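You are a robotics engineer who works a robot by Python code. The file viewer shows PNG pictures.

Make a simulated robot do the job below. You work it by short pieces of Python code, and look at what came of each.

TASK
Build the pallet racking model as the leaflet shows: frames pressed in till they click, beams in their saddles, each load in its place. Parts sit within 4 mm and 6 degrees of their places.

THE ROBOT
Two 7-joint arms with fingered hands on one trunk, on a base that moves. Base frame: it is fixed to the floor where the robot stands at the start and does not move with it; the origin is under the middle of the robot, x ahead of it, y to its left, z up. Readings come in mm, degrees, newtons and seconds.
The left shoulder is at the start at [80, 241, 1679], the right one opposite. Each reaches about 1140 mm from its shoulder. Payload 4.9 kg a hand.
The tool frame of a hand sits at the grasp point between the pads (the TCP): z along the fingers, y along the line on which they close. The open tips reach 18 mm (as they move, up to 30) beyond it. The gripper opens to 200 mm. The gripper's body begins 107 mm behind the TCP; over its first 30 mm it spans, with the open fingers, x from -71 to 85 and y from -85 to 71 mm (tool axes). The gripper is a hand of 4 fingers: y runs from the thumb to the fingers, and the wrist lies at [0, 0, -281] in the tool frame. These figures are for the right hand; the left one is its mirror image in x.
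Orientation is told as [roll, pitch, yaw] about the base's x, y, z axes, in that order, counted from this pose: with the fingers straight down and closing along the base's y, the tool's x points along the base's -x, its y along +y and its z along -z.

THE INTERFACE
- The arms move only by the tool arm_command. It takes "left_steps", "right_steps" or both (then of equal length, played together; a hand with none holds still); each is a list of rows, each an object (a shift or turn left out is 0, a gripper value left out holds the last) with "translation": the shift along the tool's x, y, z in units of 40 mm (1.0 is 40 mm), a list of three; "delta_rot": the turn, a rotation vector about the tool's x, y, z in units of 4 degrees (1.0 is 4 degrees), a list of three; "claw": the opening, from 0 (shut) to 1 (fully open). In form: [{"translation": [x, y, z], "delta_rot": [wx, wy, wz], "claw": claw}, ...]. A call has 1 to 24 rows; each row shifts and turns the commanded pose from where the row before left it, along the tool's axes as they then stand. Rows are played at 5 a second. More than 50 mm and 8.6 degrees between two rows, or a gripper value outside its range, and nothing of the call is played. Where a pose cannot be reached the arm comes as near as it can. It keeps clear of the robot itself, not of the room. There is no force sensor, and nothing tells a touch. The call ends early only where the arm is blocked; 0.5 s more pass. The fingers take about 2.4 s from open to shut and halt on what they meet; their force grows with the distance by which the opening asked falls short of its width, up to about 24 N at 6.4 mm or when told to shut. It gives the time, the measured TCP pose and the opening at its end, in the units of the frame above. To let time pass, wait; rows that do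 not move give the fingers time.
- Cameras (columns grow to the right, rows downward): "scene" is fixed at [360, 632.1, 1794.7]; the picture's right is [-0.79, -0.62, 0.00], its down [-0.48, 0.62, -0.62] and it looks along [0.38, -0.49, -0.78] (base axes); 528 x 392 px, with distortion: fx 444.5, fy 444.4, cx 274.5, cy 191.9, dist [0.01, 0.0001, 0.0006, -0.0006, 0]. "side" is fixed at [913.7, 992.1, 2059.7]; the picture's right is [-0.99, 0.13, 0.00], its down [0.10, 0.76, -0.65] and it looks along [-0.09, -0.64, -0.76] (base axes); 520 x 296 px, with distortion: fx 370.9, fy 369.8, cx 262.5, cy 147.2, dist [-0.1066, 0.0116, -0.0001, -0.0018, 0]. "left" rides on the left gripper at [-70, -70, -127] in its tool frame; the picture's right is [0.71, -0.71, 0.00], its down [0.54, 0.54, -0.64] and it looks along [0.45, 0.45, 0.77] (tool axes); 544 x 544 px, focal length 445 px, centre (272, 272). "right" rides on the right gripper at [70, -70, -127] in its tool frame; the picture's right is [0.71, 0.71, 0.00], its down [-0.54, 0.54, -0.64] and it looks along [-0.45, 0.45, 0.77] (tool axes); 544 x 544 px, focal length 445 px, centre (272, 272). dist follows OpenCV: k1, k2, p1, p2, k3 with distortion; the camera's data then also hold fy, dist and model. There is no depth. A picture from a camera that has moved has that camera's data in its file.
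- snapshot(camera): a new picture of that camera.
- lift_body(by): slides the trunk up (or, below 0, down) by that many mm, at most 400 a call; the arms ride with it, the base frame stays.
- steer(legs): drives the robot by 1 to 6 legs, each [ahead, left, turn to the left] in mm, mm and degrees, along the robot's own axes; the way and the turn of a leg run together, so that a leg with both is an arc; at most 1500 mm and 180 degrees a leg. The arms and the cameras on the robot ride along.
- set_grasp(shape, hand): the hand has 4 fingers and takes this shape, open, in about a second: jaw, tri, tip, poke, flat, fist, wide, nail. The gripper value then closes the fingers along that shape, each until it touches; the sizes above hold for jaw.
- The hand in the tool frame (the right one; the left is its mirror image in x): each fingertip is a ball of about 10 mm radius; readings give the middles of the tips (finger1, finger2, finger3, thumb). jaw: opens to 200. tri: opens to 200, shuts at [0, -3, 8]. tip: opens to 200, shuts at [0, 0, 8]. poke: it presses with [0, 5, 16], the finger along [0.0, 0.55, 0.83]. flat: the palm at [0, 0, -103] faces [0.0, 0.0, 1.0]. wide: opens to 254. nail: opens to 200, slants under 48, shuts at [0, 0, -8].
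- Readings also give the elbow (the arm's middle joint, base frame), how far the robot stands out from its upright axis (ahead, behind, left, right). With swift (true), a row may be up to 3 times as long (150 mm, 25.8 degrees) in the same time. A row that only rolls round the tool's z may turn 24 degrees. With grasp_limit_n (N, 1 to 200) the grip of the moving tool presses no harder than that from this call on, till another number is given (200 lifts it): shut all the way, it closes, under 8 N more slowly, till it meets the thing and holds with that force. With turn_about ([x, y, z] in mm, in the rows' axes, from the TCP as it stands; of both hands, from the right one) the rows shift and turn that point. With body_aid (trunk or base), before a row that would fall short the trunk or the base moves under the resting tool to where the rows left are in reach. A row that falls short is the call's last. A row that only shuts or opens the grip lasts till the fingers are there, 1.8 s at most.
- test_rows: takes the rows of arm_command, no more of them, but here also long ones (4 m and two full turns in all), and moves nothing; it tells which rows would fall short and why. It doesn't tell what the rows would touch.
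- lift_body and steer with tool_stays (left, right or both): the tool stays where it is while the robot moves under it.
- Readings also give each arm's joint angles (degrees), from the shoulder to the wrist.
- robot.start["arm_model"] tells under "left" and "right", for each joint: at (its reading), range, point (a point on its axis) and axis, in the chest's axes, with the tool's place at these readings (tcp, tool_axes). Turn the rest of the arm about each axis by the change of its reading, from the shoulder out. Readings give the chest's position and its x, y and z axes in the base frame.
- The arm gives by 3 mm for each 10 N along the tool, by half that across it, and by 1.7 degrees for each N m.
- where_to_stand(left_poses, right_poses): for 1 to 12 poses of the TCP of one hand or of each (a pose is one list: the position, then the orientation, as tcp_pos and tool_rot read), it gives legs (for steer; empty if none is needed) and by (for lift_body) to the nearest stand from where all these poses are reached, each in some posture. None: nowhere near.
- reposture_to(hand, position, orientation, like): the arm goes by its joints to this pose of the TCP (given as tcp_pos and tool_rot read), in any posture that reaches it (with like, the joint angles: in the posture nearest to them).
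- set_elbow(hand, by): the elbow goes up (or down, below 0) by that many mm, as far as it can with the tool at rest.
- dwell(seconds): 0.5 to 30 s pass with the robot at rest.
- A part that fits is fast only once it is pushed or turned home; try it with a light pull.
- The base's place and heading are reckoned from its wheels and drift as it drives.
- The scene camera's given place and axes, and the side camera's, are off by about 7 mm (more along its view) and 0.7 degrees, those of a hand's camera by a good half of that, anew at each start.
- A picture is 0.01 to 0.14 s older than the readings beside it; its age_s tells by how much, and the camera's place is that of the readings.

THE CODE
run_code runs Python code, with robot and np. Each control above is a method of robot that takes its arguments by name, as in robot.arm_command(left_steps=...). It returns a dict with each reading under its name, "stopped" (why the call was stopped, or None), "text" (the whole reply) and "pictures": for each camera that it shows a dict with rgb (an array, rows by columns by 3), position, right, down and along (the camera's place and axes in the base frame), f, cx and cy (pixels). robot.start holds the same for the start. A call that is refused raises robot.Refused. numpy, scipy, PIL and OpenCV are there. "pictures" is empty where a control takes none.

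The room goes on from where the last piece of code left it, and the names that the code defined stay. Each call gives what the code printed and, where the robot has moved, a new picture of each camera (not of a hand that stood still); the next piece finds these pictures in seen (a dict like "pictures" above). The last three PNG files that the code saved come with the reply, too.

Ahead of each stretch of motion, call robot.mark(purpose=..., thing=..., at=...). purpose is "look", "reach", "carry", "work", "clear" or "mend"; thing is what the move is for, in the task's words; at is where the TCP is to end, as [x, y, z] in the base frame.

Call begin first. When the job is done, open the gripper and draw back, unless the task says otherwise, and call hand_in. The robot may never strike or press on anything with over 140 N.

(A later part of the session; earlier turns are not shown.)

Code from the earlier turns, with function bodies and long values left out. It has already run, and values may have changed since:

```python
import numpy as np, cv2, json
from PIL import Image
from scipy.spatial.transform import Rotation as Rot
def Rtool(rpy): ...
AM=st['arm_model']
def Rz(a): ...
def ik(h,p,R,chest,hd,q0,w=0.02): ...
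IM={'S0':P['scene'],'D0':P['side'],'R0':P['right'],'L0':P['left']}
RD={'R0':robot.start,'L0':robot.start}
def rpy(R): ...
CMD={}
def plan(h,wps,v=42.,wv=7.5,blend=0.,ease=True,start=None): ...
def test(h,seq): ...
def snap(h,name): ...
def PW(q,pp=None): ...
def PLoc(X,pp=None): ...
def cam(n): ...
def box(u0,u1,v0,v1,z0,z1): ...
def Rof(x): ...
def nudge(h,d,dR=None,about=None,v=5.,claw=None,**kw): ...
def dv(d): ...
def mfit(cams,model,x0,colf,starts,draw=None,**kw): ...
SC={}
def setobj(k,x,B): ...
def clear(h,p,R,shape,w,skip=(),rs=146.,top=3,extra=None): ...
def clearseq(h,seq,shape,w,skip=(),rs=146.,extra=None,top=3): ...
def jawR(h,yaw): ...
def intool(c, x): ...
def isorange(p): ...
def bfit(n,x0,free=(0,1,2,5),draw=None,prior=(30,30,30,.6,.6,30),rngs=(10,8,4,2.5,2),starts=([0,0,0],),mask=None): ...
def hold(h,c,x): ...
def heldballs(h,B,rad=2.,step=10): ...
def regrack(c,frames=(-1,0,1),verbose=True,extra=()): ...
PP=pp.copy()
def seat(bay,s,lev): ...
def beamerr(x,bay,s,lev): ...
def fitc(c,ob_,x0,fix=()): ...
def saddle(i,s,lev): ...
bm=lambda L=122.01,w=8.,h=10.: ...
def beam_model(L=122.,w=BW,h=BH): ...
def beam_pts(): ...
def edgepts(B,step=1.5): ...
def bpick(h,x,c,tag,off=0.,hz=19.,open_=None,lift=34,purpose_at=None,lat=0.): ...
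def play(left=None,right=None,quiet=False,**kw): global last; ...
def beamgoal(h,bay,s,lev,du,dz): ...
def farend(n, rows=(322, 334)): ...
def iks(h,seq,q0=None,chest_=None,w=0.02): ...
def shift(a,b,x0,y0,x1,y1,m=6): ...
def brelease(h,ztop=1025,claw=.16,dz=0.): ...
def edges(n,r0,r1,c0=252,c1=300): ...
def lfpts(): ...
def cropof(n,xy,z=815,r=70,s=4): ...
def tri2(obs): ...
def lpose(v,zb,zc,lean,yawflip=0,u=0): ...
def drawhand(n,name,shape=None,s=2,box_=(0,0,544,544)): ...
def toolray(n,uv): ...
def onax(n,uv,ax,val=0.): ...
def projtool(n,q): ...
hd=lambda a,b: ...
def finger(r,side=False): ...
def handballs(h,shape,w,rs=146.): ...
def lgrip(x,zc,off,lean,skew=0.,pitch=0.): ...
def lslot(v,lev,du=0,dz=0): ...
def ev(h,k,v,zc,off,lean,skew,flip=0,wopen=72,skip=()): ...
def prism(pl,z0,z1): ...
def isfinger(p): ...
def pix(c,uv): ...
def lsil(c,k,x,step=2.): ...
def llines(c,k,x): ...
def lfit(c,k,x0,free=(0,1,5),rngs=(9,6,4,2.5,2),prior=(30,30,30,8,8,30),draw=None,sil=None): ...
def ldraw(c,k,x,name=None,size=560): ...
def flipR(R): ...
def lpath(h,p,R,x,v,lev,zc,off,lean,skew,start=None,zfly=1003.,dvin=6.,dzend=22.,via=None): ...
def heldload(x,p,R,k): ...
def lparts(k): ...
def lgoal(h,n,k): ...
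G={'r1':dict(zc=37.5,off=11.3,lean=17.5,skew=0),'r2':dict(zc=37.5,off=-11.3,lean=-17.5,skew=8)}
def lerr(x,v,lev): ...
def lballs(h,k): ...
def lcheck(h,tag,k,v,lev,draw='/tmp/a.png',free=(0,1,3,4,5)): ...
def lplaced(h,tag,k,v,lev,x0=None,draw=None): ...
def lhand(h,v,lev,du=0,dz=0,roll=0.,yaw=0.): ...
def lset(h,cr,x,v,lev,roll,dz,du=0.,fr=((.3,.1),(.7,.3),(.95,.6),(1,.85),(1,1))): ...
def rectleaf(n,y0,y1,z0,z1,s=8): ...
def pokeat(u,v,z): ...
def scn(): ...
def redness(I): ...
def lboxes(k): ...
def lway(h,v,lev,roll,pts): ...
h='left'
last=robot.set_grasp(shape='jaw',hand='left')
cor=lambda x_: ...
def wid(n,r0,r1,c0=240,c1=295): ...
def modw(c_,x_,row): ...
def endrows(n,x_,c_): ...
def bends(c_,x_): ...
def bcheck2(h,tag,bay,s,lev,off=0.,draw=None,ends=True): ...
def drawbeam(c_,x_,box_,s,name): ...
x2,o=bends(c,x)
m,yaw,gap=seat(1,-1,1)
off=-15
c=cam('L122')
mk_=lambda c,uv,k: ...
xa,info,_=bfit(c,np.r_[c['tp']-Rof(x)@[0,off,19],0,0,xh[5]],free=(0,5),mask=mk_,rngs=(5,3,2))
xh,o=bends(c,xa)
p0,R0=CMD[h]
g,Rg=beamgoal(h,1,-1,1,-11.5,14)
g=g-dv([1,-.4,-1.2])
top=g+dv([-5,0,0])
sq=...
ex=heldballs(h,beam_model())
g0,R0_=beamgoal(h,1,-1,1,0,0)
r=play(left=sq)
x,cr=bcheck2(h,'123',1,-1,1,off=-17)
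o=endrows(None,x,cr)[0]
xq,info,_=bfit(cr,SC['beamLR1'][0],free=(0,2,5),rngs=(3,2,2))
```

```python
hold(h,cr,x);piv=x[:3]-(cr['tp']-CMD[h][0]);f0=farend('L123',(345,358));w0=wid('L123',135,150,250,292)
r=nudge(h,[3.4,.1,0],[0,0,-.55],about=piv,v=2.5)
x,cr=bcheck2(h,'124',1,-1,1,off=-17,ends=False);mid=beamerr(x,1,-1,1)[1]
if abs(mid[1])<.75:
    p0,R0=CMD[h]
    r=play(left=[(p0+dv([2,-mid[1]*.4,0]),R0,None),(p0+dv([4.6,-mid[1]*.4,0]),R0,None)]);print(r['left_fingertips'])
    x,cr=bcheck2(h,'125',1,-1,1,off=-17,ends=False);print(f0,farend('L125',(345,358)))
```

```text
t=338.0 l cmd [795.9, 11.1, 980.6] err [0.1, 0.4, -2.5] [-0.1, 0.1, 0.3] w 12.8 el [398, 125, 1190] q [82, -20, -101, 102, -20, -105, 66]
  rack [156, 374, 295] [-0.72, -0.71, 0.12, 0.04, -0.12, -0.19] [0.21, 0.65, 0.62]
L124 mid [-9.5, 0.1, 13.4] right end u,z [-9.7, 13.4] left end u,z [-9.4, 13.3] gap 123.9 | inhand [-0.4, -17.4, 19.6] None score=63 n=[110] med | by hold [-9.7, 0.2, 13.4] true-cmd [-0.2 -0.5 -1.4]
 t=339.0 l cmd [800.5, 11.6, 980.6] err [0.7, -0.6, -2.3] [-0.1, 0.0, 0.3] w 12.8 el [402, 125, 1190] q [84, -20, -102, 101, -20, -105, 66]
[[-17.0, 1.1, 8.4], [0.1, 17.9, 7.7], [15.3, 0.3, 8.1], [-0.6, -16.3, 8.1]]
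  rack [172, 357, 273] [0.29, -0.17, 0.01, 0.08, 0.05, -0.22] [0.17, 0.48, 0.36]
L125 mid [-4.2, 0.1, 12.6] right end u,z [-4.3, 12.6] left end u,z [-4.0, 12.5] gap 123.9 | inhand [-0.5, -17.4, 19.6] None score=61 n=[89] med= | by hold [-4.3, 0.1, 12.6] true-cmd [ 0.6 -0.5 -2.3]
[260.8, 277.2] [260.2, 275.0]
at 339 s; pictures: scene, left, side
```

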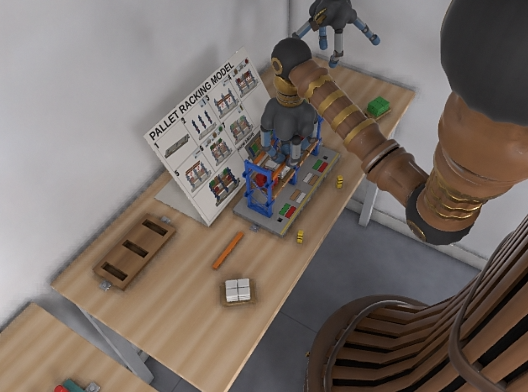

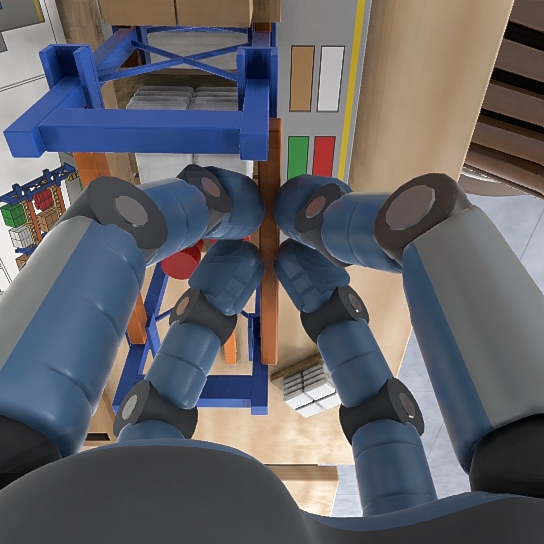

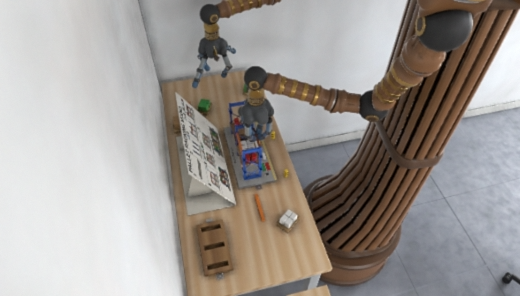

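```python
p0,R0=CMD[h]
r=play(left=[(p0+dv([2.5,0,-.8]),R0,None),(p0+dv([4.3,0,-2.6]),R0,None)]);print(r['left_fingertips'])
x,cr=bcheck2(h,'126',1,-1,1,off=-17,ends=False);mid=beamerr(x,1,-1,1)[1]
if abs(mid[0])<1.2:
    p0,R0=CMD[h];du=-mid[0]*.8;n_=mid[2]-1.3
    r=play(left=[(p0+dv([du,.4*f,-n_*f]),R0,None) for f in(.25,.6,1)]);print(r['left_fingertips'])
    x,cr=bcheck2(h,'127',1,-1,1,off=-17,ends=False);print(endrows(None,x,cr)[0])
    drawbeam(cr,x,(235,322,305,392),8,'/tmp/a.png')
```

```text
t=339.8 l cmd [804.8, 12.1, 978.0] err [1.5, 0.5, -1.8] [-0.1, 0.1, 0.3] w 12.9 el [406, 122, 1194] q [85, -21, -103, 101, -21, -104, 65]
[[-17.0, 1.1, 8.4], [0.1, 17.9, 7.7], [15.3, 0.3, 8.1], [-0.6, -16.3, 8.1]]
  rack [170, 304, 179] [-1.25, -1.07, 0.14, 0.07, -0.02, -0.18] [0.16, 0.51, 0.32]
L126 mid [0.2, 0.0, 10.6] right end u,z [0.5, 10.7] left end u,z [-0.2, 10.6] gap 123.9 | inhand [-0.3, -17.4, 19.6] None score=45 n=[73] med= | by hold [0.3, 0.0, 10.6] true-cmd [ 0.9 -0.6 -1.6]
 t=340.6 l cmd [804.6, 12.5, 968.7] err [0.1, -1.0, -2.3] [-0.1, 0.1, 0.3] w 12.9 el [403, 127, 1192] q [85, -20, -102, 100, -20, -103, 66]
[[-17.0, 1.1, 8.4], [0.1, 17.9, 7.7], [14.3, -0.9, 8.5], [-0.6, -16.3, 8.1]]
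  rack [161, 299, 175] [0.05, -0.41, -0.2, 0.08, -0.05, -0.19] [0.17, 0.5, 0.33]
L127 mid [0.2, 0.3, 0.9] right end u,z [0.8, 0.9] left end u,z [-0.5, 0.9] gap 123.9 | inhand [-0.6, -17.4, 19.6] None score=56 n=[86] med= | by hold [0.1, 0.3, 0.9] true-cmd [ 0.8 -0.7 -2. ]
[117.40903539448935, 364.0683765971105]
at 341 s; pictures: scene, left, side, a.png
```

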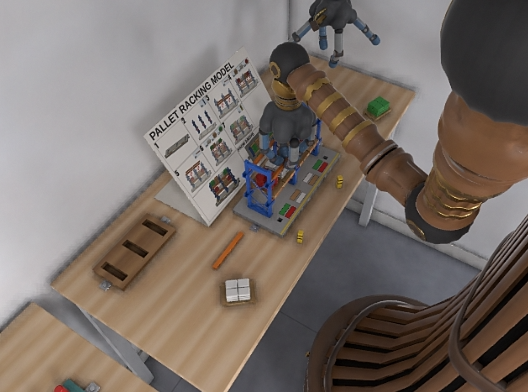

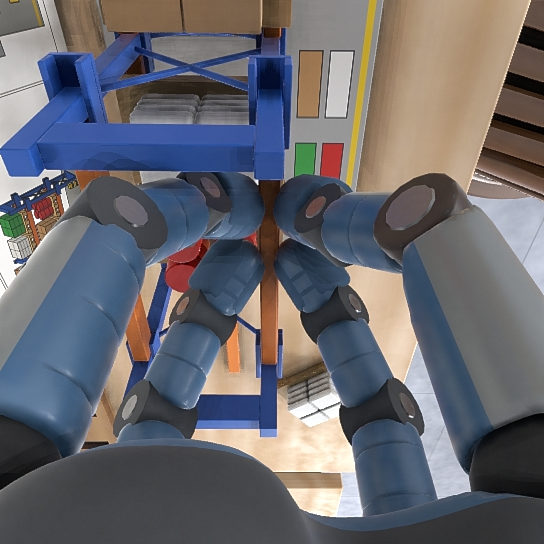

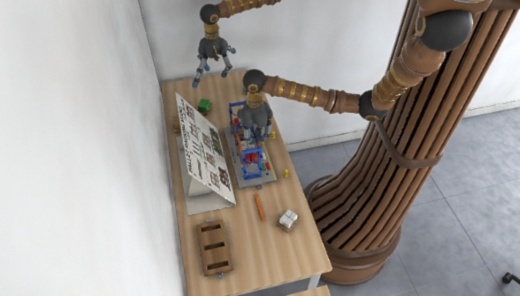

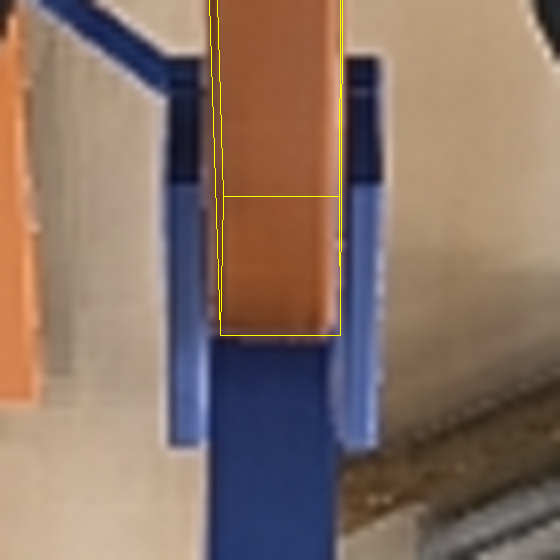

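```python
p0,R0=CMD[h];robot.mark(purpose='clear',thing='beam',at=(p0+[0,10,55]).tolist())
r=play(left=[(p0+dv([0,1.5,0]),R0,.14),(p0+dv([0,4,0]),R0,None),(p0+dv([0,5,0]),R0,None)],grasp_limit_n=200);print(r['left_fingertips'])
r=play(left=[(p0+dv([0,v_,z]),R0,None) for v_,z in((6,4),(9,14),(14,34),(18,54))])
snap(h,'L128');cr=regrack(cam('L128'))
m,yaw,gap=seat(1,-1,1);xb=np.r_[m,0,0,yaw];setobj('beamLF1',xb,beam_model())
x,info,_=bfit(cr,xb,free=(0,1,5),rngs=(3,2,2));print(beamerr(x,1,-1,1)[0],info)
Image.fromarray(np.hstack([drawbeam(cr,SC['beamLR1'][0],(70,0,200,290),3.6,None),drawbeam(cr,xb,(225,0,315,290),3.6,None)])).save('/tmp/a.png')
```

```text
t=341.7 l cmd [804.0, 17.5, 968.7] err [0.8, 0.3, -3.6] [-0.1, 0.0, 0.3] w 29.2 el [404, 128, 1188] q [84, -20, -102, 100, -20, -103, 66]
[[-24.9, 0.8, 8.2], [0.4, 23.9, 8.0], [21.7, -0.5, 8.2], [0.0, -22.9, 8.3]]
 t=343.0 l cmd [802.5, 30.4, 1022.7] err [1.5, -0.8, -2.6] [-0.1, -0.1, 0.3] w 27.3 el [408, 122, 1193] q [86, -21, -103, 107, -22, -110, 62]
  rack [193, 119, 263] [-1.04, 0.66, 1.43, -0.0, -0.09, -0.11] [0.19, 0.21, 0.3]
mid [-0.2, 1.2, 0.0] right end u,z [0.0, 0.0] left end u,z [-0.4, 0.0] gap 123.9 score=79 n=[134] med=0.55px sig=[0.03, 0.09, 0.0, 0.0, 0.0, 0.05]
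at 343 s; pictures: scene, left, side, a.png
```

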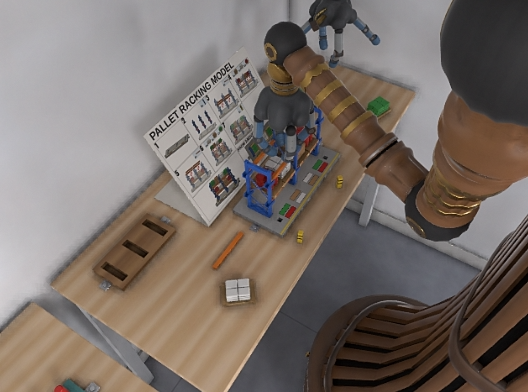

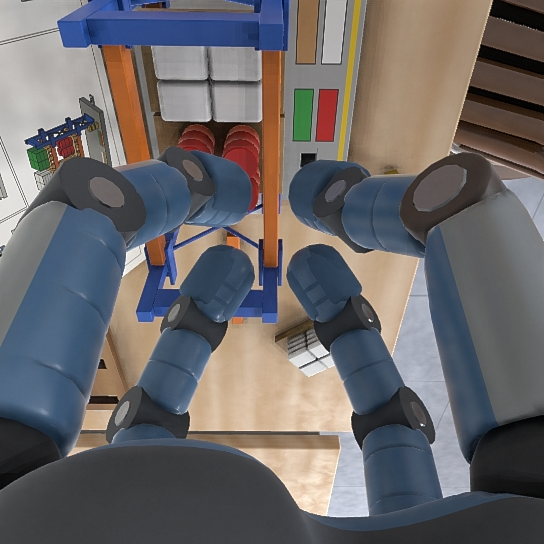

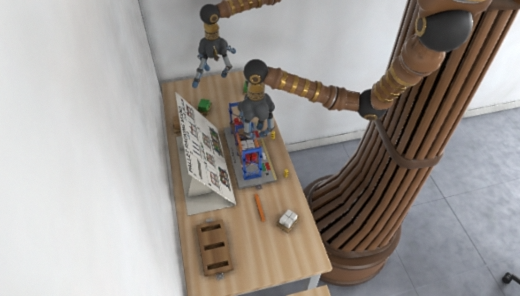

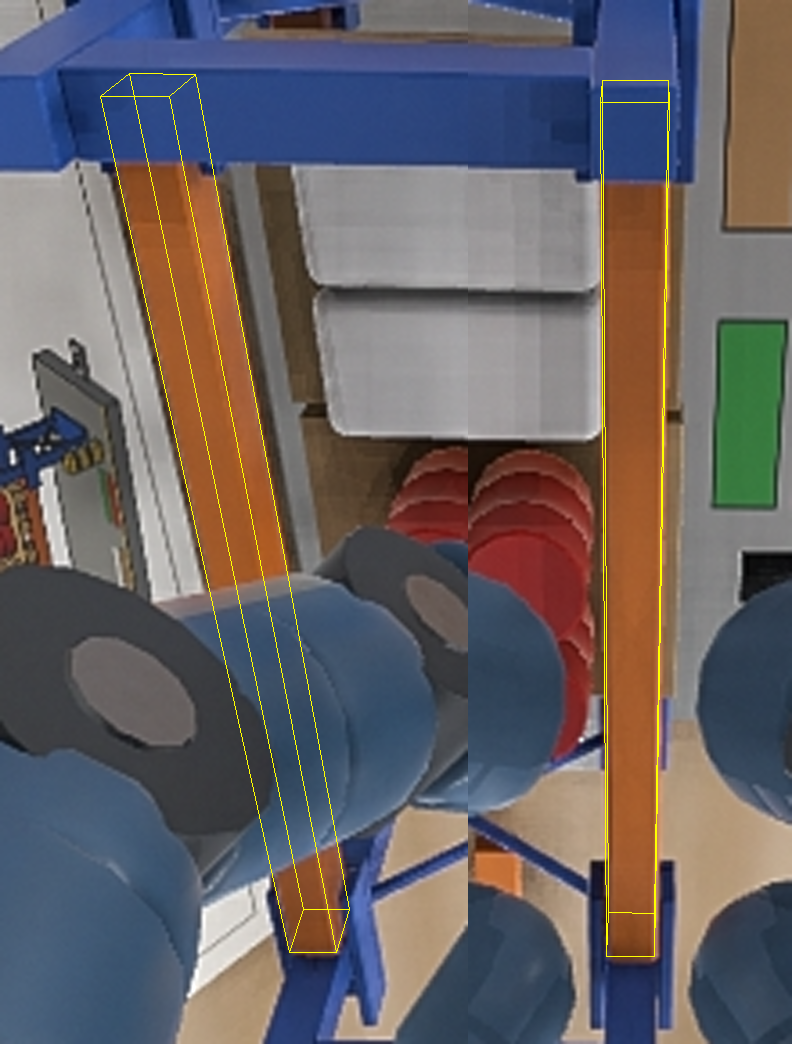

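```python
def flat_model(): return np.array([box(-5.65,5.65,-61,61,0,7.6)])
xs=[]
for n in('L99','L100','L121','L122'):
    try:
        x3,info=mfit([cam(n)],flat_model,np.r_[SC['B3'][0][:6]],isorange,([0,0,0],),free=(0,1,5),rngs=(6,4,2.5,2),prior=[30,30,30,.6,.6,30]);print(n,x3.round(1),info)
    except Exception as e_: print(n,e_)
x3=mfit([cam('L99')],flat_model,np.r_[SC['B3'][0][:6]],isorange,([0,0,0],),free=(0,1,5),rngs=(6,4,2.5,2),prior=[30,30,30,.6,.6,30])[0];setobj('B3',x3,flat_model());print(PLoc(x3[None,:3]))
def Rv(a): return Rz(PP[3])@Rot.from_euler('y',a,degrees=True).as_matrix()@Rz(PP[3]).T
def Ru(a): return Rz(PP[3])@Rot.from_euler('x',a,degrees=True).as_matrix()@Rz(PP[3]).T
R0v=jawR('right',PP[3]-90);Rh=Rv(-90)@R0v;P_=lambda u,v,z:PW(np.array([[u,v,z]]))[0]
wp=[(P_(10,100,225),R0v),(P_(5,275,40),R0v),(P_(5,275,4),R0v),(P_(10,225,225),R0v),(P_(-70,-66,222),R0v),(P_(-78,-80,200),Rv(-30)@R0v),(P_(-78,-80,175),Rv(-60)@R0v),(P_(-70,-66,153),Rh),(P_(-42,-66,153),Rh),(P_(-42,-66,138),Rh)]
print(test('right',[(p_,R_,None) for p_,R_ in wp])[:700])
sq=plan('right',wp);o=iks('right',sq);print([(q.round().astype(int).tolist(),round(e,1),el.round().astype(int).tolist()) for q,e,el in o[-22::3]])
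print(clear('right',P_(-42,-66,138),Rh,'jaw',20,top=4),clear('right',P_(-42,-66,138),Rh,'jaw',33,top=4))
```

```text
L99 [815.4 241.3 799.7   0.    0.    6.4] score=168 n=[182] med=0.12px sig=[0.02, 0.06, 0.0, 0.0, 0.0, 0.03]
L100 [815.8 237.9 799.7   0.    0.    6.4] score=65 n=[79] med=0.30px sig=[0.07, 0.11, 0.0, 0.0, 0.0, 0.11]
L121 [816.2 240.3 799.7   0.    0.    6.6] score=35 n=[55] med=0.42px sig=[0.24, 0.09, 0.0, 0.0, 0.0, 0.26]
L122 [816.4 241.1 799.7   0.    0.    6.8] score=37 n=[57] med=0.47px sig=[0.19, 0.08, 0.0, 0.0, 0.0, 0.22]
[[  4.264132   275.55830434 -14.26600258]]
right hand would fall short: row 1, 2, 3, 4, 5, 7, 8, 9, 10 (row 1: the arm would meet the other arm; short by 98.0 mm and 0.0 degrees; another posture of the arm reaches the last pose; with body_aid the robot looks for a place from which the rows are in reach)
right fingertips at the last pose, as now bent (base frame): [[784.0, -3.0, 1056.0], [821.0, -133.0, 983.0], [809.0, -207.0, 849.0], [815.0, -73.0, 923.0]]
[([10, 43, -81, 93, 43, -98, 114], np.float64(0.0), [694, -203, 1289]), ([33, 40, -92, 107, 41, -102, 109], np.float64(0.0), [643, -311, 1266]), ([55, 43, -105, 117, 42, -100, 102], np.float64(0.0), [583, -413, 1276]), ([72, 48, -121, 126, 29, -88, 102], np.float64(0.0), [514, -482, 1294]), ([84, 51, -142, 130, -3, -71, 113], np.float64(0.0), [443, -513, 1302]), ([74, 53, -145, 123, -23, -69, 132], np.float64(63.8), [498, -506, 1311]), ([50, 42, -145, 101, -48, -90, 157], np.float64(116.3), [575, -387, 1256]), ([58, 31, -145, 77, -76, -82, 170], np.float64(88.8), [507, -350, 1209])]
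[(8.9, 'bR0', 'f[0, -1]2'), (11.1, 'rR0', 'f[-1, 0]2'), (22.2, 'frame-1', 'f[-1, 0]1'), (22.5, 'frame0', 'f[0, -1]1')] [(5.2, 'bR0', 'f[0, -1]2'), (7.3, 'rR0', 'f[-1, 0]2'), (20.7, 'frame-1', 'f[-1, 0]2'), (21.0, 'frame0', 'f[0, -1]2')]
at 343 s; pictures: scene, side
```

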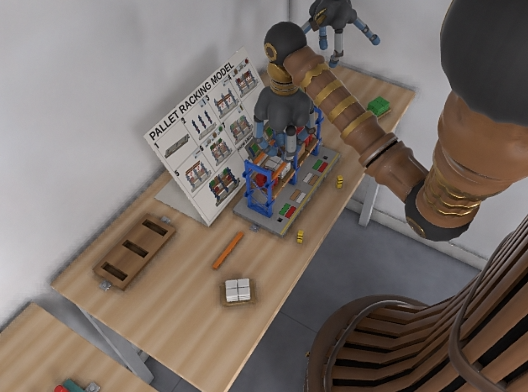

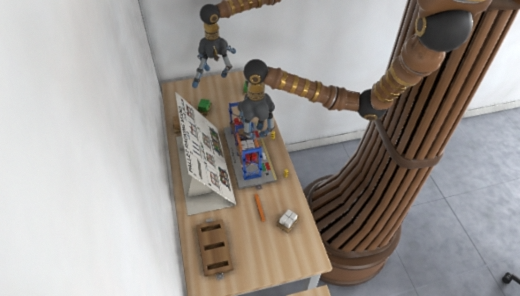

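```python
chest=np.array(last['chest position']);lo,hi=np.array(AM['right']['range']).T
def sols(h,p,R,n=40,ch=None,seed=0):
    rs=np.random.RandomState(seed);out=[]
    for i in range(n):
        q,e,el=ik(h,p,R,chest if ch is None else ch,0,rs.uniform(lo+10,hi-10),1e-4)
        if e<.5: out.append((q,el))
    return out
for nm_,Rb in(('cam +v',jawR('right',PP[3]-90)),('cam -v',jawR('right',PP[3]+90))):
    o=sols('right',P_(-42,-66,138),Rv(-90)@Rb,40);o.sort(key=lambda a:a[1][1])
    print(nm_)
    for q,el in o[::max(1,len(o)//12)]: print('  ',q.round().astype(int).tolist(),el.round().astype(int).tolist(),'margin',int(np.minimum(q-lo,hi-q).min()))
```

```text
cam +v
   [-82, -34, 18, 88, 80, 61, -5] [364, -411, 1215] margin 24
   [-67, -31, 15, 88, 69, 52, -2] [313, -382, 1206] margin 34
   [-47, -29, 9, 88, 54, 42, 5] [261, -333, 1198] margin 36
   [-39, -29, 6, 88, 46, 39, 9] [244, -311, 1196] margin 37
   [-37, -29, 5, 88, -135, -38, -170] [241, -306, 1196] margin 2
   [-28, -28, 2, 88, 35, 35, 16] [225, -278, 1195] margin 37
   [-27, -28, 2, 88, -146, -35, -163] [224, -275, 1195] margin 8
   [-25, -28, 1, 88, -148, -34, -162] [222, -271, 1195] margin 10
   [-22, -28, 0, 88, -152, -33, -159] [217, -259, 1195] margin 11
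   [-21, -28, 0, 88, 28, 33, 21] [217, -259, 1195] margin 37
   [-17, -28, -2, 88, 22, 32, 25] [212, -244, 1195] margin 37
   [-13, -28, -3, 88, -162, -32, -152] [209, -234, 1195] margin 2
   [-13, -28, -3, 88, -162, -32, -152] [209, -234, 1195] margin 2
   [-8, -29, -5, 88, 11, 31, 33] [204, -216, 1195] margin 37
   [2, -29, -8, 88, -2, 31, 43] [199, -184, 1197] margin 36
   [32, -33, -17, 88, -43, 37, 72] [211, -74, 1210] margin 33
   [42, -34, -18, 88, 126, -42, -102] [227, -37, 1217] margin 31
   [58, -38, -20, 88, 111, -51, -95] [264, 18, 1230] margin 28
   [77, -42, -20, 88, 95, -65, -91] [333, 73, 1251] margin 23
   [105, -49, -16, 88, -106, 87, 87] [472, 103, 1286] margin 2
cam -v
   [-58, -30, 12, 88, -117, -47, 0] [287, -361, 1201] margin 35
   [-56, -30, 12, 88, -119, -46, 1] [282, -356, 1201] margin 35
   [-41, -29, 7, 88, -131, -40, 8] [249, -317, 1197] margin 32
   [-31, -28, 3, 88, 39, 36, -166] [231, -288, 1195] margin 5
   [-18, -28, -1, 88, -156, -32, 24] [213, -248, 1195] margin 7
   [-13, -28, -3, 88, -162, -32, 28] [209, -234, 1195] margin 2
   [-7, -29, -5, 88, 10, 31, -146] [204, -215, 1196] margin 25
   [4, -29, -9, 88, -7, 31, -134] [198, -174, 1198] margin 36
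   [9, -30, -10, 88, -13, 31, -129] [198, -158, 1199] margin 36
   [16, -30, -12, 88, -23, 32, -122] [199, -133, 1202] margin 35
   [27, -32, -15, 88, 143, -35, 68] [206, -93, 1207] margin 20
   [30, -32, -16, 88, -40, 36, -110] [209, -82, 1209] margin 33
   [30, -32, -16, 88, -41, 37, -110] [209, -82, 1209] margin 33
   [34, -33, -17, 88, -45, 38, -107] [214, -68, 1211] margin 33
   [35, -33, -17, 88, -46, 39, -106] [215, -64, 1212] margin 32
   [36, -33, -17, 88, 133, -39, 74] [216, -62, 1212] margin 30
   [77, -42, -20, 88, -84, 65, -91] [332, 72, 1251] margin 23
at 343 s; pictures: none, as the robot has not moved
```

```python
h='left';p0,R0=CMD[h];Rp=Rtool([0,0,-45.6])
sq=plan(h,[(p0+[-4,45,10],R0),([790,260,1020],R0),([700,490,960],Rp)],v=[30,42,42],blend=.7);print(clearseq(h,sq,'jaw',28))
robot.mark(purpose='clear',thing='beam',at=[700,490,960])
r=play(left=sq)
wp=[(P_(10,100,225),R0v),(P_(5,275,40),R0v),(P_(5,275,4),R0v),(P_(10,225,225),R0v),(P_(-70,-66,222),R0v),(P_(-78,-80,200),Rv(-30)@R0v),(P_(-78,-80,175),Rv(-60)@R0v),(P_(-70,-66,153),Rh),(P_(-42,-66,153),Rh),(P_(-42,-66,138),Rh)]
print(test('right',[(p_,R_,None) for p_,R_ in wp])[:500])
wp2=wp[:4]+[(P_(-10,60,240),Rv(-15)@R0v),(P_(-30,-40,235),Rv(-45)@R0v),(P_(-60,-80,205),Rv(-70)@R0v)]+wp[-3:]
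print(test('right',[(p_,R_,None) for p_,R_ in wp2])[:500])
```

```text
[(20.5, 'frame1', 'f[0, -1]2', 2), (49.1, 'frame0', 'f[-1, 0]2', 0), (50.1, 'beamLF1', 'f[-1, 0]2', 0)]
 t=346.3 l cmd [700.0, 490.0, 960.0] err [-1.0, -0.7, -3.9] [-0.1, -0.1, 0.4] w 27.3 el [386, 221, 1166] q [73, -12, -34, 116, -7, -106, 3]
right hand would fall short: row 7, 8, 9, 10 (row 7: joint 3 at its end (1 is at the shoulder); short by 16.0 mm and 19.0 degrees; another posture of the arm reaches the last pose; with body_aid the robot looks for a place from which the rows are in reach)
right fingertips at the last pose, as now bent (base frame): [[784.0, -3.0, 1056.0], [821.0, -133.0, 983.0], [809.0, -207.0, 849.0], [815.0, -73.0, 923.0]]
every row is in reach
right fingertips at the last pose, as now bent (base frame): [[784.0, -3.0, 1056.0], [821.0, -133.0, 983.0], [809.0, -207.0, 849.0], [815.0, -73.0, 923.0]]
at 346 s; pictures: scene, left, side
```

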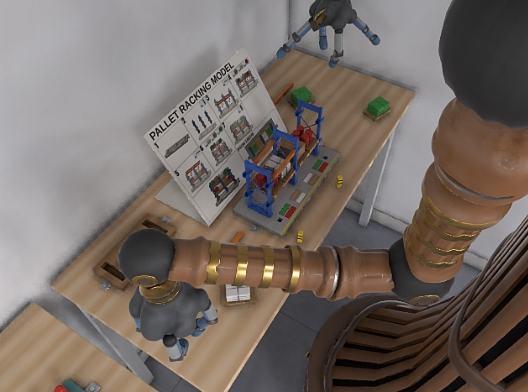

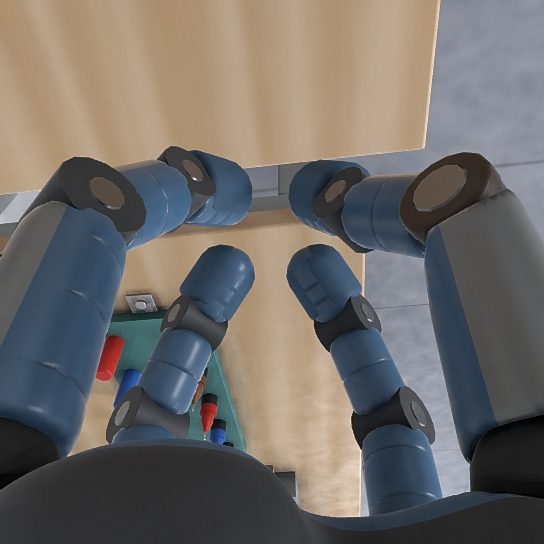

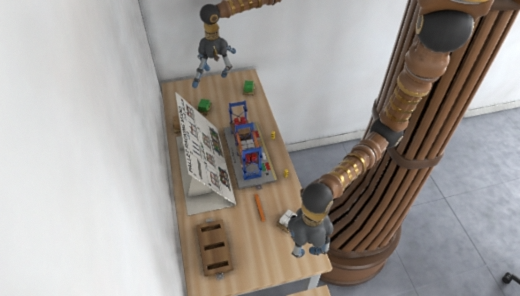

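```python
import inspect
names=['plan','play','sync','test','nudge','dv','PW','PLoc','P_','Ru','Rv','Rz','Rtool','rpy','Rof','leanR','jawR','snap','cam','regrack','scn','shift','gcrop','cropof','drawscene','drawbeam','tri2','onz','proj','iks','ik','sols','setobj','clear','clearseq','hold','heldpose','handfor','heldballs','beam_model','flat_model','bfit','mfit','intool','bends','endrows','wid','farend','bpick','seat','beamerr','beamgoal','bcheck','bcheck2','brelease','lboxes','lfit','ldraw','lgrip','lgoal','lslot','lhand','lway','lballs','lerr','lcheck','lset','lplaced','ev']
print(G)
for k in ['B3','B8','w2','g1','g2','b2','postL','postR','leaflet','wall','table','plate']:
    print(k,SC[k][0].round(1).tolist(),SC[k][1].round(1).tolist()[:4])
a=robot.snapshot(camera='scene')['pictures']['scene'];b=robot.snapshot(camera='side')['pictures']['side']
Image.fromarray(cv2.resize(a['rgb'],None,fx=2,fy=2,interpolation=cv2.INTER_CUBIC)).save('/tmp/a.png')
Image.fromarray(cv2.resize(b['rgb'],None,fx=2,fy=2,interpolation=cv2.INTER_CUBIC)).save('/tmp/b.png')
print({k:v for k,v in last.items() if k not in('pictures','text')})
```

```text
{'r1': {'zc': 37.5, 'off': 11.3, 'lean': 17.5, 'skew': 0}, 'r2': {'zc': 37.5, 'off': -11.3, 'lean': -17.5, 'skew': 9}, 'b1': {'zc': 35.5, 'off': -15, 'lean': -15, 'skew': 0}, 'w1': {'zc': 31.5, 'off': 14, 'lean': 13, 'skew': -5}}
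B3 [815.4, 241.3, 799.7, 0.0, 0.0, 6.4] [[[-5.6, -61.0, 0.0], [5.6, 61.0, 7.6]]]
B8 [1084.8, -334.6, 799.7, 0.0, 0.0, 6.1] [[[-4.0, -61.0, 0.0], [4.0, 61.0, 10.0]]]
w2 [715.9, 317.0, 799.7, 0.0, 0.0, 44.4] [[[-40.0, -26.7, 0.0], [40.0, 26.7, 9.3]], [[-28.0, -21.7, 8.0], [28.0, 21.7, 38.3]]]
g1 [782.9, -458.1, 799.7, 0.0, 0.0, 78.7] [[[-40.0, -26.7, 0.0], [40.0, 26.7, 9.3]], [[-28.0, -21.7, 8.0], [28.0, 21.7, 40.3]]]
g2 [1011.1, -345.4, 799.7, 0.0, 0.0, 70.0] [[[-40.0, -26.7, 0.0], [40.0, 26.7, 9.3]], [[-28.0, -21.7, 8.0], [28.0, 21.7, 40.3]]]
b2 [1137.2, -242.7, 799.7, 0.0, 0.0, 96.8] [[[-40.0, -26.7, 0.0], [40.0, 26.7, 9.3]], [[-28.0, -21.7, 8.0], [28.0, 21.7, 41.5]]]
postL [692.0, 101.0, 799.7, 0.0, 0.0, 30.0] [[[-5.0, -5.0, 0.0], [5.0, 5.0, 42.0]]]
postR [710.0, -112.0, 799.7, 0.0, 0.0, 45.0] [[[-5.0, -5.0, 0.0], [5.0, 5.0, 42.0]]]
leaflet [935.3, 7.9, 800.5, 0.0, 30.0, 6.6] [[[0.0, -207.0, 0.0], [4.0, 212.0, 302.0]]]
wall [843.2, -32.9, 814.0, 0.0, 0.0, 6.7] [[[332.0, -700.0, -500.0], [400.0, 900.0, 1500.0]], [[-900.0, -700.0, -500.0], [400.0, -612.0, 1500.0]]]
table [843.2, -32.9, 814.0, 0.0, 0.0, 6.7] [[[-175.0, -595.0, -60.0], [330.0, 600.0, -14.3]]]
plate [843.2, -32.9, 814.0, 0.0, 0.0, 6.7] [[[-94.5, -171.0, -15.0], [64.5, 171.0, 0.0]], [[-25.0, 171.0, -15.0], [-5.0, 192.0, -6.0]], [[-25.0, -192.0, -15.0], [-5.0, -171.0, -6.0]], [[156.5, 301.0, -15.0], [254.0, 502.0, 1.5]]]
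{'stopped': None, 'time': 346.3, 'left_tcp_pos': [699.0, 489.3, 956.1], 'left_tool_rot': [0.0, -0.1, -45.2], 'left_grip_width': 27.3, 'left_shape': 'jaw', 'left_fingertips': [[-24.3, 0.1, 9.1], [0.4, 23.9, 8.0], [23.7, -0.8, 8.3], [0.2, -23.7, 7.9]], 'left_joint angles': [73.4, -12.5, -34.3, 116.3, -6.9, -105.7, 3.4], 'left_elbow': [385.8, 220.8, 1165.5], 'right_tcp_pos': [940.2, -371.1, 1010.2], 'right_tool_rot': [0.0, 0.3, -128.8], 'right_grip_width': 65.2, 'right_shape': 'tip', 'right_fingertips': [[145.7, -0.1, -13.6], [0.0, 43.1, 8.2], [-146.0, 0.6, -13.0], [0.4, -42.0, 9.0]], 'right_joint angles': [68.9, 52.1, -93.0, 90.8, 52.0, -87.7, 62.2], 'right_elbow': [542.7, -503.3, 1332.1], "left joints allow a turn about the tool's z of": [180.0, -180.0], 'trunk travel left (down, up)': [-626.0, 214.0], 'robot x, y, heading': [303.0, 53.2, -0.2], 'stands out': [748.0, 300.0, 513.0, 646.0], 'chest position': [305.3, 49.3, 1608.7], 'chest axes': [[1.0, -0.0023, -0.0029], [0.0023, 1.0, 0.001], [0.0029, -0.001, 1.0]]}
at 346 s; pictures: a.png, b.png
```

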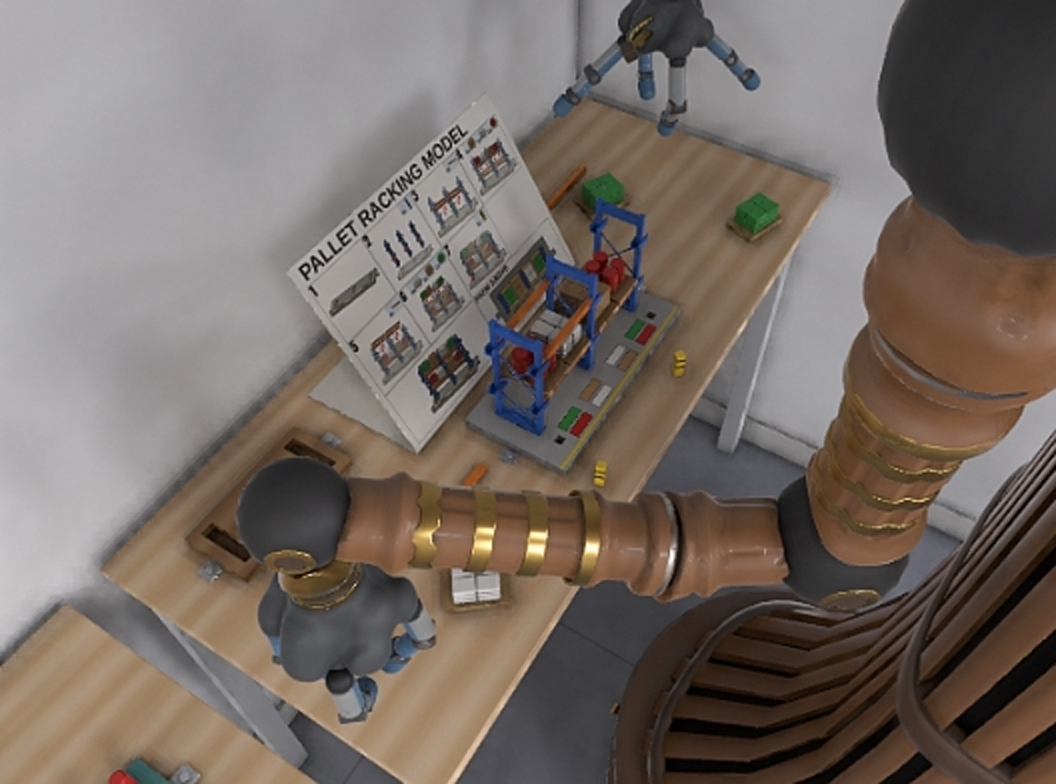

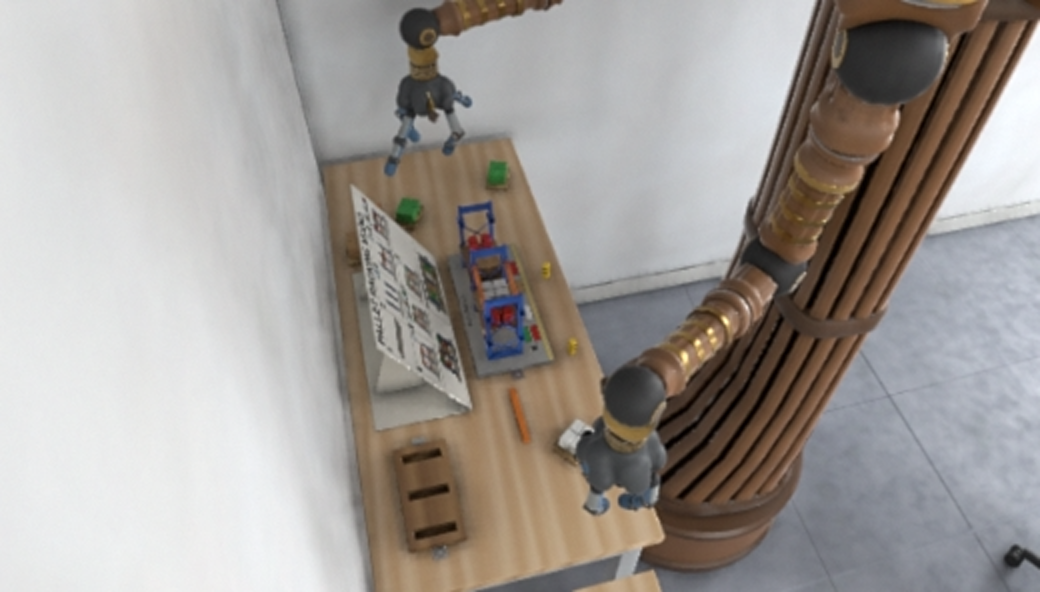

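```python
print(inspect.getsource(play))
for n,r in RD.items():
    h={'L':'left','R':'right'}.get(n[0])
    if h and h+'_tcp_pos' in r: print(n,r.get('time'),r[h+'_tcp_pos'],r[h+'_tool_rot'],r.get(h+'_grip_width'),r.get(h+'_shape'))
```

```text
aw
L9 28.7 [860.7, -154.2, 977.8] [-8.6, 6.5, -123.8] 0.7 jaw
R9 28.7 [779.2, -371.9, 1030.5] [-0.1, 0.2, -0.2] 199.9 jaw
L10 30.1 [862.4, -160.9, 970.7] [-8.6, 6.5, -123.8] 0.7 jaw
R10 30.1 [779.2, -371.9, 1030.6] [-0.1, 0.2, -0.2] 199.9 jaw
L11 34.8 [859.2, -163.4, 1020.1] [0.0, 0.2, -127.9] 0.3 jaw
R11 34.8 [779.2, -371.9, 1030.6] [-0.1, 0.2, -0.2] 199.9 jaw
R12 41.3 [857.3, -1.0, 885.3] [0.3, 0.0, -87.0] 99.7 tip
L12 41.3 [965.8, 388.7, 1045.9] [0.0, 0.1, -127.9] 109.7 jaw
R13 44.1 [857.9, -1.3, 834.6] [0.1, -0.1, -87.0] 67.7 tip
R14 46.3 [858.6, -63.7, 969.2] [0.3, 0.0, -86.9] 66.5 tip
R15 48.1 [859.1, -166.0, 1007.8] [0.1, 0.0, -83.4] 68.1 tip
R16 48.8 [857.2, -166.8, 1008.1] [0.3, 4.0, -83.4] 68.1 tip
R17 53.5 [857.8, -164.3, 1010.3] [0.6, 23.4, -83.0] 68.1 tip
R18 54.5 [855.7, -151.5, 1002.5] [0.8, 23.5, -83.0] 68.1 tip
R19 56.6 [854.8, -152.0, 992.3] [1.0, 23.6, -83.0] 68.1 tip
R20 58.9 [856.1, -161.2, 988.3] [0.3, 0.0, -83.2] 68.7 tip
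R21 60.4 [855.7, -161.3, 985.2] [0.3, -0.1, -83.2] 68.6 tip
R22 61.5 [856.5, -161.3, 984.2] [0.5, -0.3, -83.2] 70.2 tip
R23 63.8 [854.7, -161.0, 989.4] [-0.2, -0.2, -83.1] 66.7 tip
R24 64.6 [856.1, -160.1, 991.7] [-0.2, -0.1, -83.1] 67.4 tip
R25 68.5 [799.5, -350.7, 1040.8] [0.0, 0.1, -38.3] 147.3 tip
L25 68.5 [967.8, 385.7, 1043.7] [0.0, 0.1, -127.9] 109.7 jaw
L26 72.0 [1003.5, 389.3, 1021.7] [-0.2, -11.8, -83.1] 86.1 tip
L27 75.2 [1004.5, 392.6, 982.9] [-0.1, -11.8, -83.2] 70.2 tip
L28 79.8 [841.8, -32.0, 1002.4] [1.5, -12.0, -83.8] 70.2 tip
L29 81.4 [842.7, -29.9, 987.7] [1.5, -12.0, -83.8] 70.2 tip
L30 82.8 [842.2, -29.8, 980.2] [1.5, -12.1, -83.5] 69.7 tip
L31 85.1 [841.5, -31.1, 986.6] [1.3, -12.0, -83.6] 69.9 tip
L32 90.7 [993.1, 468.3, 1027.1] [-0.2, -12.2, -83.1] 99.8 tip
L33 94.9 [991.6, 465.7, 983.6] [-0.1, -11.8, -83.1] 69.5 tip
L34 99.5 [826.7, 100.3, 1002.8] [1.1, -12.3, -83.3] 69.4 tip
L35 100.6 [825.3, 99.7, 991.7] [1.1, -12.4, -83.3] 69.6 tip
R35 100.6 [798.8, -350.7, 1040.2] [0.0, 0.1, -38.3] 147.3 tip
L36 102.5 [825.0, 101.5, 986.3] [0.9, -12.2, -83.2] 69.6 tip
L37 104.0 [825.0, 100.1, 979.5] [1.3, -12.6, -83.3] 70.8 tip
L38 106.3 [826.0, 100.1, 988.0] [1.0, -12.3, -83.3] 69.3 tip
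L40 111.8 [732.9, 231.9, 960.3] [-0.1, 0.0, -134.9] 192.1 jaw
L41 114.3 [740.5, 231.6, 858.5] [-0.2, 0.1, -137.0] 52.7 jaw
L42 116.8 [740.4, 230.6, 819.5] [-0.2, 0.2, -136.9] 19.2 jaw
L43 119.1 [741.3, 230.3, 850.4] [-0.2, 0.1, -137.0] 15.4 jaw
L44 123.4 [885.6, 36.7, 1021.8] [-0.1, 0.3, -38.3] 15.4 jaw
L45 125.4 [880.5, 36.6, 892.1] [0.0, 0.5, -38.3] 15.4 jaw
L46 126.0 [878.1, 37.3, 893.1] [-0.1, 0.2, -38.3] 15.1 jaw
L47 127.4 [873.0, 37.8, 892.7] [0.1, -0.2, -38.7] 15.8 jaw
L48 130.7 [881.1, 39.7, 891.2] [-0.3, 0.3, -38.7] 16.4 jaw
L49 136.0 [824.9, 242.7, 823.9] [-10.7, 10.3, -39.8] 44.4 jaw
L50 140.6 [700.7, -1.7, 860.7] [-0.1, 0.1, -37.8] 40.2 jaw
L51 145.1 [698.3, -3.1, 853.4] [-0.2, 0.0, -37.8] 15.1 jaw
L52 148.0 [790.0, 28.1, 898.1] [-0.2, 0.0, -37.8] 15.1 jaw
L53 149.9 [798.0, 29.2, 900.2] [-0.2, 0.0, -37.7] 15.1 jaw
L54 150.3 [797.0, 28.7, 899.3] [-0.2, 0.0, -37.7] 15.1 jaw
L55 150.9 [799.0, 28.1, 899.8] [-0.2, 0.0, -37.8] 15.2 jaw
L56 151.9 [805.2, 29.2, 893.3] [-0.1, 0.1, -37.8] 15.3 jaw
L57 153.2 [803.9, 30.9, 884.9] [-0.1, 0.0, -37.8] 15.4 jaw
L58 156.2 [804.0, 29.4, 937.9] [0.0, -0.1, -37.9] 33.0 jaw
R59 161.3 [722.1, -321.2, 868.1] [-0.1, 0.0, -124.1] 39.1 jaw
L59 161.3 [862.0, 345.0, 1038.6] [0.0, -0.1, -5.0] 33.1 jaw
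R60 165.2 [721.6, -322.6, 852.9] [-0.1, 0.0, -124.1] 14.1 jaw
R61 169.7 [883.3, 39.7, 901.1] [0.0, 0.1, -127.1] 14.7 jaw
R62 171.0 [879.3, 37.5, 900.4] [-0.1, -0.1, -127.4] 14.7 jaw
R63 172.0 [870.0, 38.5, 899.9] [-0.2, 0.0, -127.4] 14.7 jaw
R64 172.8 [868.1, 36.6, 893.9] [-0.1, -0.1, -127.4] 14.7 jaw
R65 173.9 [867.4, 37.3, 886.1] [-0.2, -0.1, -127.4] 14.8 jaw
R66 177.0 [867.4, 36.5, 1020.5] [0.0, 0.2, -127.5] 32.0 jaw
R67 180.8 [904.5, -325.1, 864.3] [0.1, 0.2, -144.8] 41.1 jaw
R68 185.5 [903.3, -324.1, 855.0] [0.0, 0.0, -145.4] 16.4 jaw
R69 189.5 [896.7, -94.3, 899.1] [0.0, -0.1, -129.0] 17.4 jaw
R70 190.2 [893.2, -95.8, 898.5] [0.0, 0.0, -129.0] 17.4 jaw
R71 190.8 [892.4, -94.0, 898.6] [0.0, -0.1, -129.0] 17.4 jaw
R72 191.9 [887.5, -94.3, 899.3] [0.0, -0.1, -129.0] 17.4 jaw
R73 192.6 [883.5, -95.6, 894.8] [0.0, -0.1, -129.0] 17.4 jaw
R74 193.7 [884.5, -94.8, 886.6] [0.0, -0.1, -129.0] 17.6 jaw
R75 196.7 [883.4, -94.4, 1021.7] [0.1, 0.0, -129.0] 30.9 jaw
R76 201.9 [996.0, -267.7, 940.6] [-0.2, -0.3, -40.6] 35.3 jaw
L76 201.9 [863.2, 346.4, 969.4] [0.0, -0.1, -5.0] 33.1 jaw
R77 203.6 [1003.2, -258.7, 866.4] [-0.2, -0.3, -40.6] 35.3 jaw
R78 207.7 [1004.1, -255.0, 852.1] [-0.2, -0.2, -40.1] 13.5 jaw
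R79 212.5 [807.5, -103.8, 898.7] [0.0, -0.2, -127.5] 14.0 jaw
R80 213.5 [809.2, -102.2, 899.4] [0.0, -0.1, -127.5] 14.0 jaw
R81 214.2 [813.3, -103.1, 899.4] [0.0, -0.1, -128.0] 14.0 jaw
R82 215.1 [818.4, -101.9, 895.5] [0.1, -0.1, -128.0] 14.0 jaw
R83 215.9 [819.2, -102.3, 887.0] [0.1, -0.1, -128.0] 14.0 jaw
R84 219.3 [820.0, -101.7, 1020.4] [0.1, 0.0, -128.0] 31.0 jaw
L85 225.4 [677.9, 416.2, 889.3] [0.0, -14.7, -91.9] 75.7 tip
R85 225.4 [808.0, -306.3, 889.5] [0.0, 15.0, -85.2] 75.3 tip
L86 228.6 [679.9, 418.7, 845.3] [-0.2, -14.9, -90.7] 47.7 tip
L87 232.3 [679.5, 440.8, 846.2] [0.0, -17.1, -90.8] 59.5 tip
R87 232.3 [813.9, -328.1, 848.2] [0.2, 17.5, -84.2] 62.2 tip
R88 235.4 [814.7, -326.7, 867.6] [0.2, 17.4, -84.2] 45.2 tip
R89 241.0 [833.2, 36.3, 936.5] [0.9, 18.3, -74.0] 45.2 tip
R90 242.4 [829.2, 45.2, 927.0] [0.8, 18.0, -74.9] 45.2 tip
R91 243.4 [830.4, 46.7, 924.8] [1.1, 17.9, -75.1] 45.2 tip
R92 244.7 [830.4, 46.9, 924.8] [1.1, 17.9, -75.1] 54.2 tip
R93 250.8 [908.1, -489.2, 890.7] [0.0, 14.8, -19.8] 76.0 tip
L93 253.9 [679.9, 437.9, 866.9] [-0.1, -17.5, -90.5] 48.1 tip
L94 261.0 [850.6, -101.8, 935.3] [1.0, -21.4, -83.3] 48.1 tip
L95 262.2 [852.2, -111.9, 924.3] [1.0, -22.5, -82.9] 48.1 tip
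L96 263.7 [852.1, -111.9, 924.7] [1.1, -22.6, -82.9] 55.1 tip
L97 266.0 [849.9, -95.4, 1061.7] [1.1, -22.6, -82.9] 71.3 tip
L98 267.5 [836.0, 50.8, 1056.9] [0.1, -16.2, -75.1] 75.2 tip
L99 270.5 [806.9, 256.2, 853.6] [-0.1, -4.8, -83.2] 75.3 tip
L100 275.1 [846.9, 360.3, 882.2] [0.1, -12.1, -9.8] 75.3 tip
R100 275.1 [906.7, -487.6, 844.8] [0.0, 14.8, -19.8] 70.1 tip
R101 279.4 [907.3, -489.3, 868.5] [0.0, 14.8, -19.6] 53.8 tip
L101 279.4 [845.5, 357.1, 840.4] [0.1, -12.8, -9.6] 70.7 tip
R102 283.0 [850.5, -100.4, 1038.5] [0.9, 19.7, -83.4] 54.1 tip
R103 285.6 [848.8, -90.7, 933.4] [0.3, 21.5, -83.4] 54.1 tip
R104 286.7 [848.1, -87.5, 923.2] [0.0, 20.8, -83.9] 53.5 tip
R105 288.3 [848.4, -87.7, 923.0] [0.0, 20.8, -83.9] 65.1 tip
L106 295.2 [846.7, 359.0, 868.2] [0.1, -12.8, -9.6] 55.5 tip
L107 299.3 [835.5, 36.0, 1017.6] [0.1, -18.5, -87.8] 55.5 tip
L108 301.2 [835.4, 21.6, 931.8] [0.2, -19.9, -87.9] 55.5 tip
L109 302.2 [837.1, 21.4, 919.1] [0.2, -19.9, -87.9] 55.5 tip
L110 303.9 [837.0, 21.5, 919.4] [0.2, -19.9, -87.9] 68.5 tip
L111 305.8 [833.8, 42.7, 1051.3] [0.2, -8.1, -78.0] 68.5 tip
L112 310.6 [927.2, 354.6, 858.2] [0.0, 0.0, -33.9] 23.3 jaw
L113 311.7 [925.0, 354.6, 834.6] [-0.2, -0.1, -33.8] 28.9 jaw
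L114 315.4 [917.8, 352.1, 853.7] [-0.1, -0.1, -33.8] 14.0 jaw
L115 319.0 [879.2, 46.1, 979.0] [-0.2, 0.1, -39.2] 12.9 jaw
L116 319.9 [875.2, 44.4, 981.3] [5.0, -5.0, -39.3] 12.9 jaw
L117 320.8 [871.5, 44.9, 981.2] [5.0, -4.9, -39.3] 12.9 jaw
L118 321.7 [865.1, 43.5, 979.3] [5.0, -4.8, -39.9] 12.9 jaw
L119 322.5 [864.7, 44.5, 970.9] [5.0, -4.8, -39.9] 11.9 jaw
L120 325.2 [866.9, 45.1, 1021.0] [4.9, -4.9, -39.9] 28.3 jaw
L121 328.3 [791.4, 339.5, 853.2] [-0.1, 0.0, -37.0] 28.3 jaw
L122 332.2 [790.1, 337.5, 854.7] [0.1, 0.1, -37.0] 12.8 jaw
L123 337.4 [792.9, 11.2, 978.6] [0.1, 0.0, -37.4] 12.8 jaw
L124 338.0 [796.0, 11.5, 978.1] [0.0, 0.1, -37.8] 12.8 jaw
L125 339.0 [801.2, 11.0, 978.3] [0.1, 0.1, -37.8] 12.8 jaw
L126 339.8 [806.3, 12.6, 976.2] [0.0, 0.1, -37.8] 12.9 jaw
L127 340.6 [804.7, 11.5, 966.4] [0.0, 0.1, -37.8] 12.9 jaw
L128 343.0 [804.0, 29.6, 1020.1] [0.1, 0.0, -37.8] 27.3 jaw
at 346 s; pictures: none, as the robot has not moved
```

```python
ims=[]
for n in ['L43','L47','L48','L49']:
    I=cv2.resize(IM[n]['rgb'][20:420,190:350],None,fx=2.4,fy=2.4,interpolation=cv2.INTER_CUBIC).copy();cv2.putText(I,n,(10,30),0,.8,(0,255,255),2);ims.append(I)
Image.fromarray(np.hstack(ims)).save('/tmp/a.png')
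for n in ['L47','L48','L49']:
    c=cam(n);print(n,PLoc(c['tp']).round(1),(Rz(PP[3]).T@c['tR'][:,2]).round(3),(Rz(PP[3]).T@c['right']).round(2),RD[n]['left_fingertips'])
print(PLoc(SC['B3'][0][:3]))
Image.fromarray(np.hstack([cropof(n,SC['B3'][0][:2],803,90,3) for n in ['L99','L121']])).save('/tmp/b.png')
```

```text
L47 [37.4 68.1 79. ] [ 0.003 -0.001 -1.   ] [-1.    0.01 -0.01] [[-19.1, 2.8, 8.7], [-2.5, 18.3, 8.2], [12.8, 0.3, 6.3], [0.2, -13.3, 6.2]]
L48 [45.7 68.  77.1] [-0.007 -0.001 -1.   ] [-1.    0.01  0.  ] [[-17.4, 1.8, 7.5], [-0.6, 16.9, 7.2], [13.0, -0.4, 6.3], [0.4, -14.8, 6.5]]
L49 [ 14.3 276.5   9.1] [-0.255  0.    -0.967] [-0.97  0.01  0.25] [[-32.7, -1.1, 5.1], [0.7, 31.8, 5.9], [30.2, 0.0, 8.0], [-0.3, -30.1, 8.5]]
[  4.264132   275.55830434 -14.26600258]
at 346 s; pictures: a.png, b.png
```

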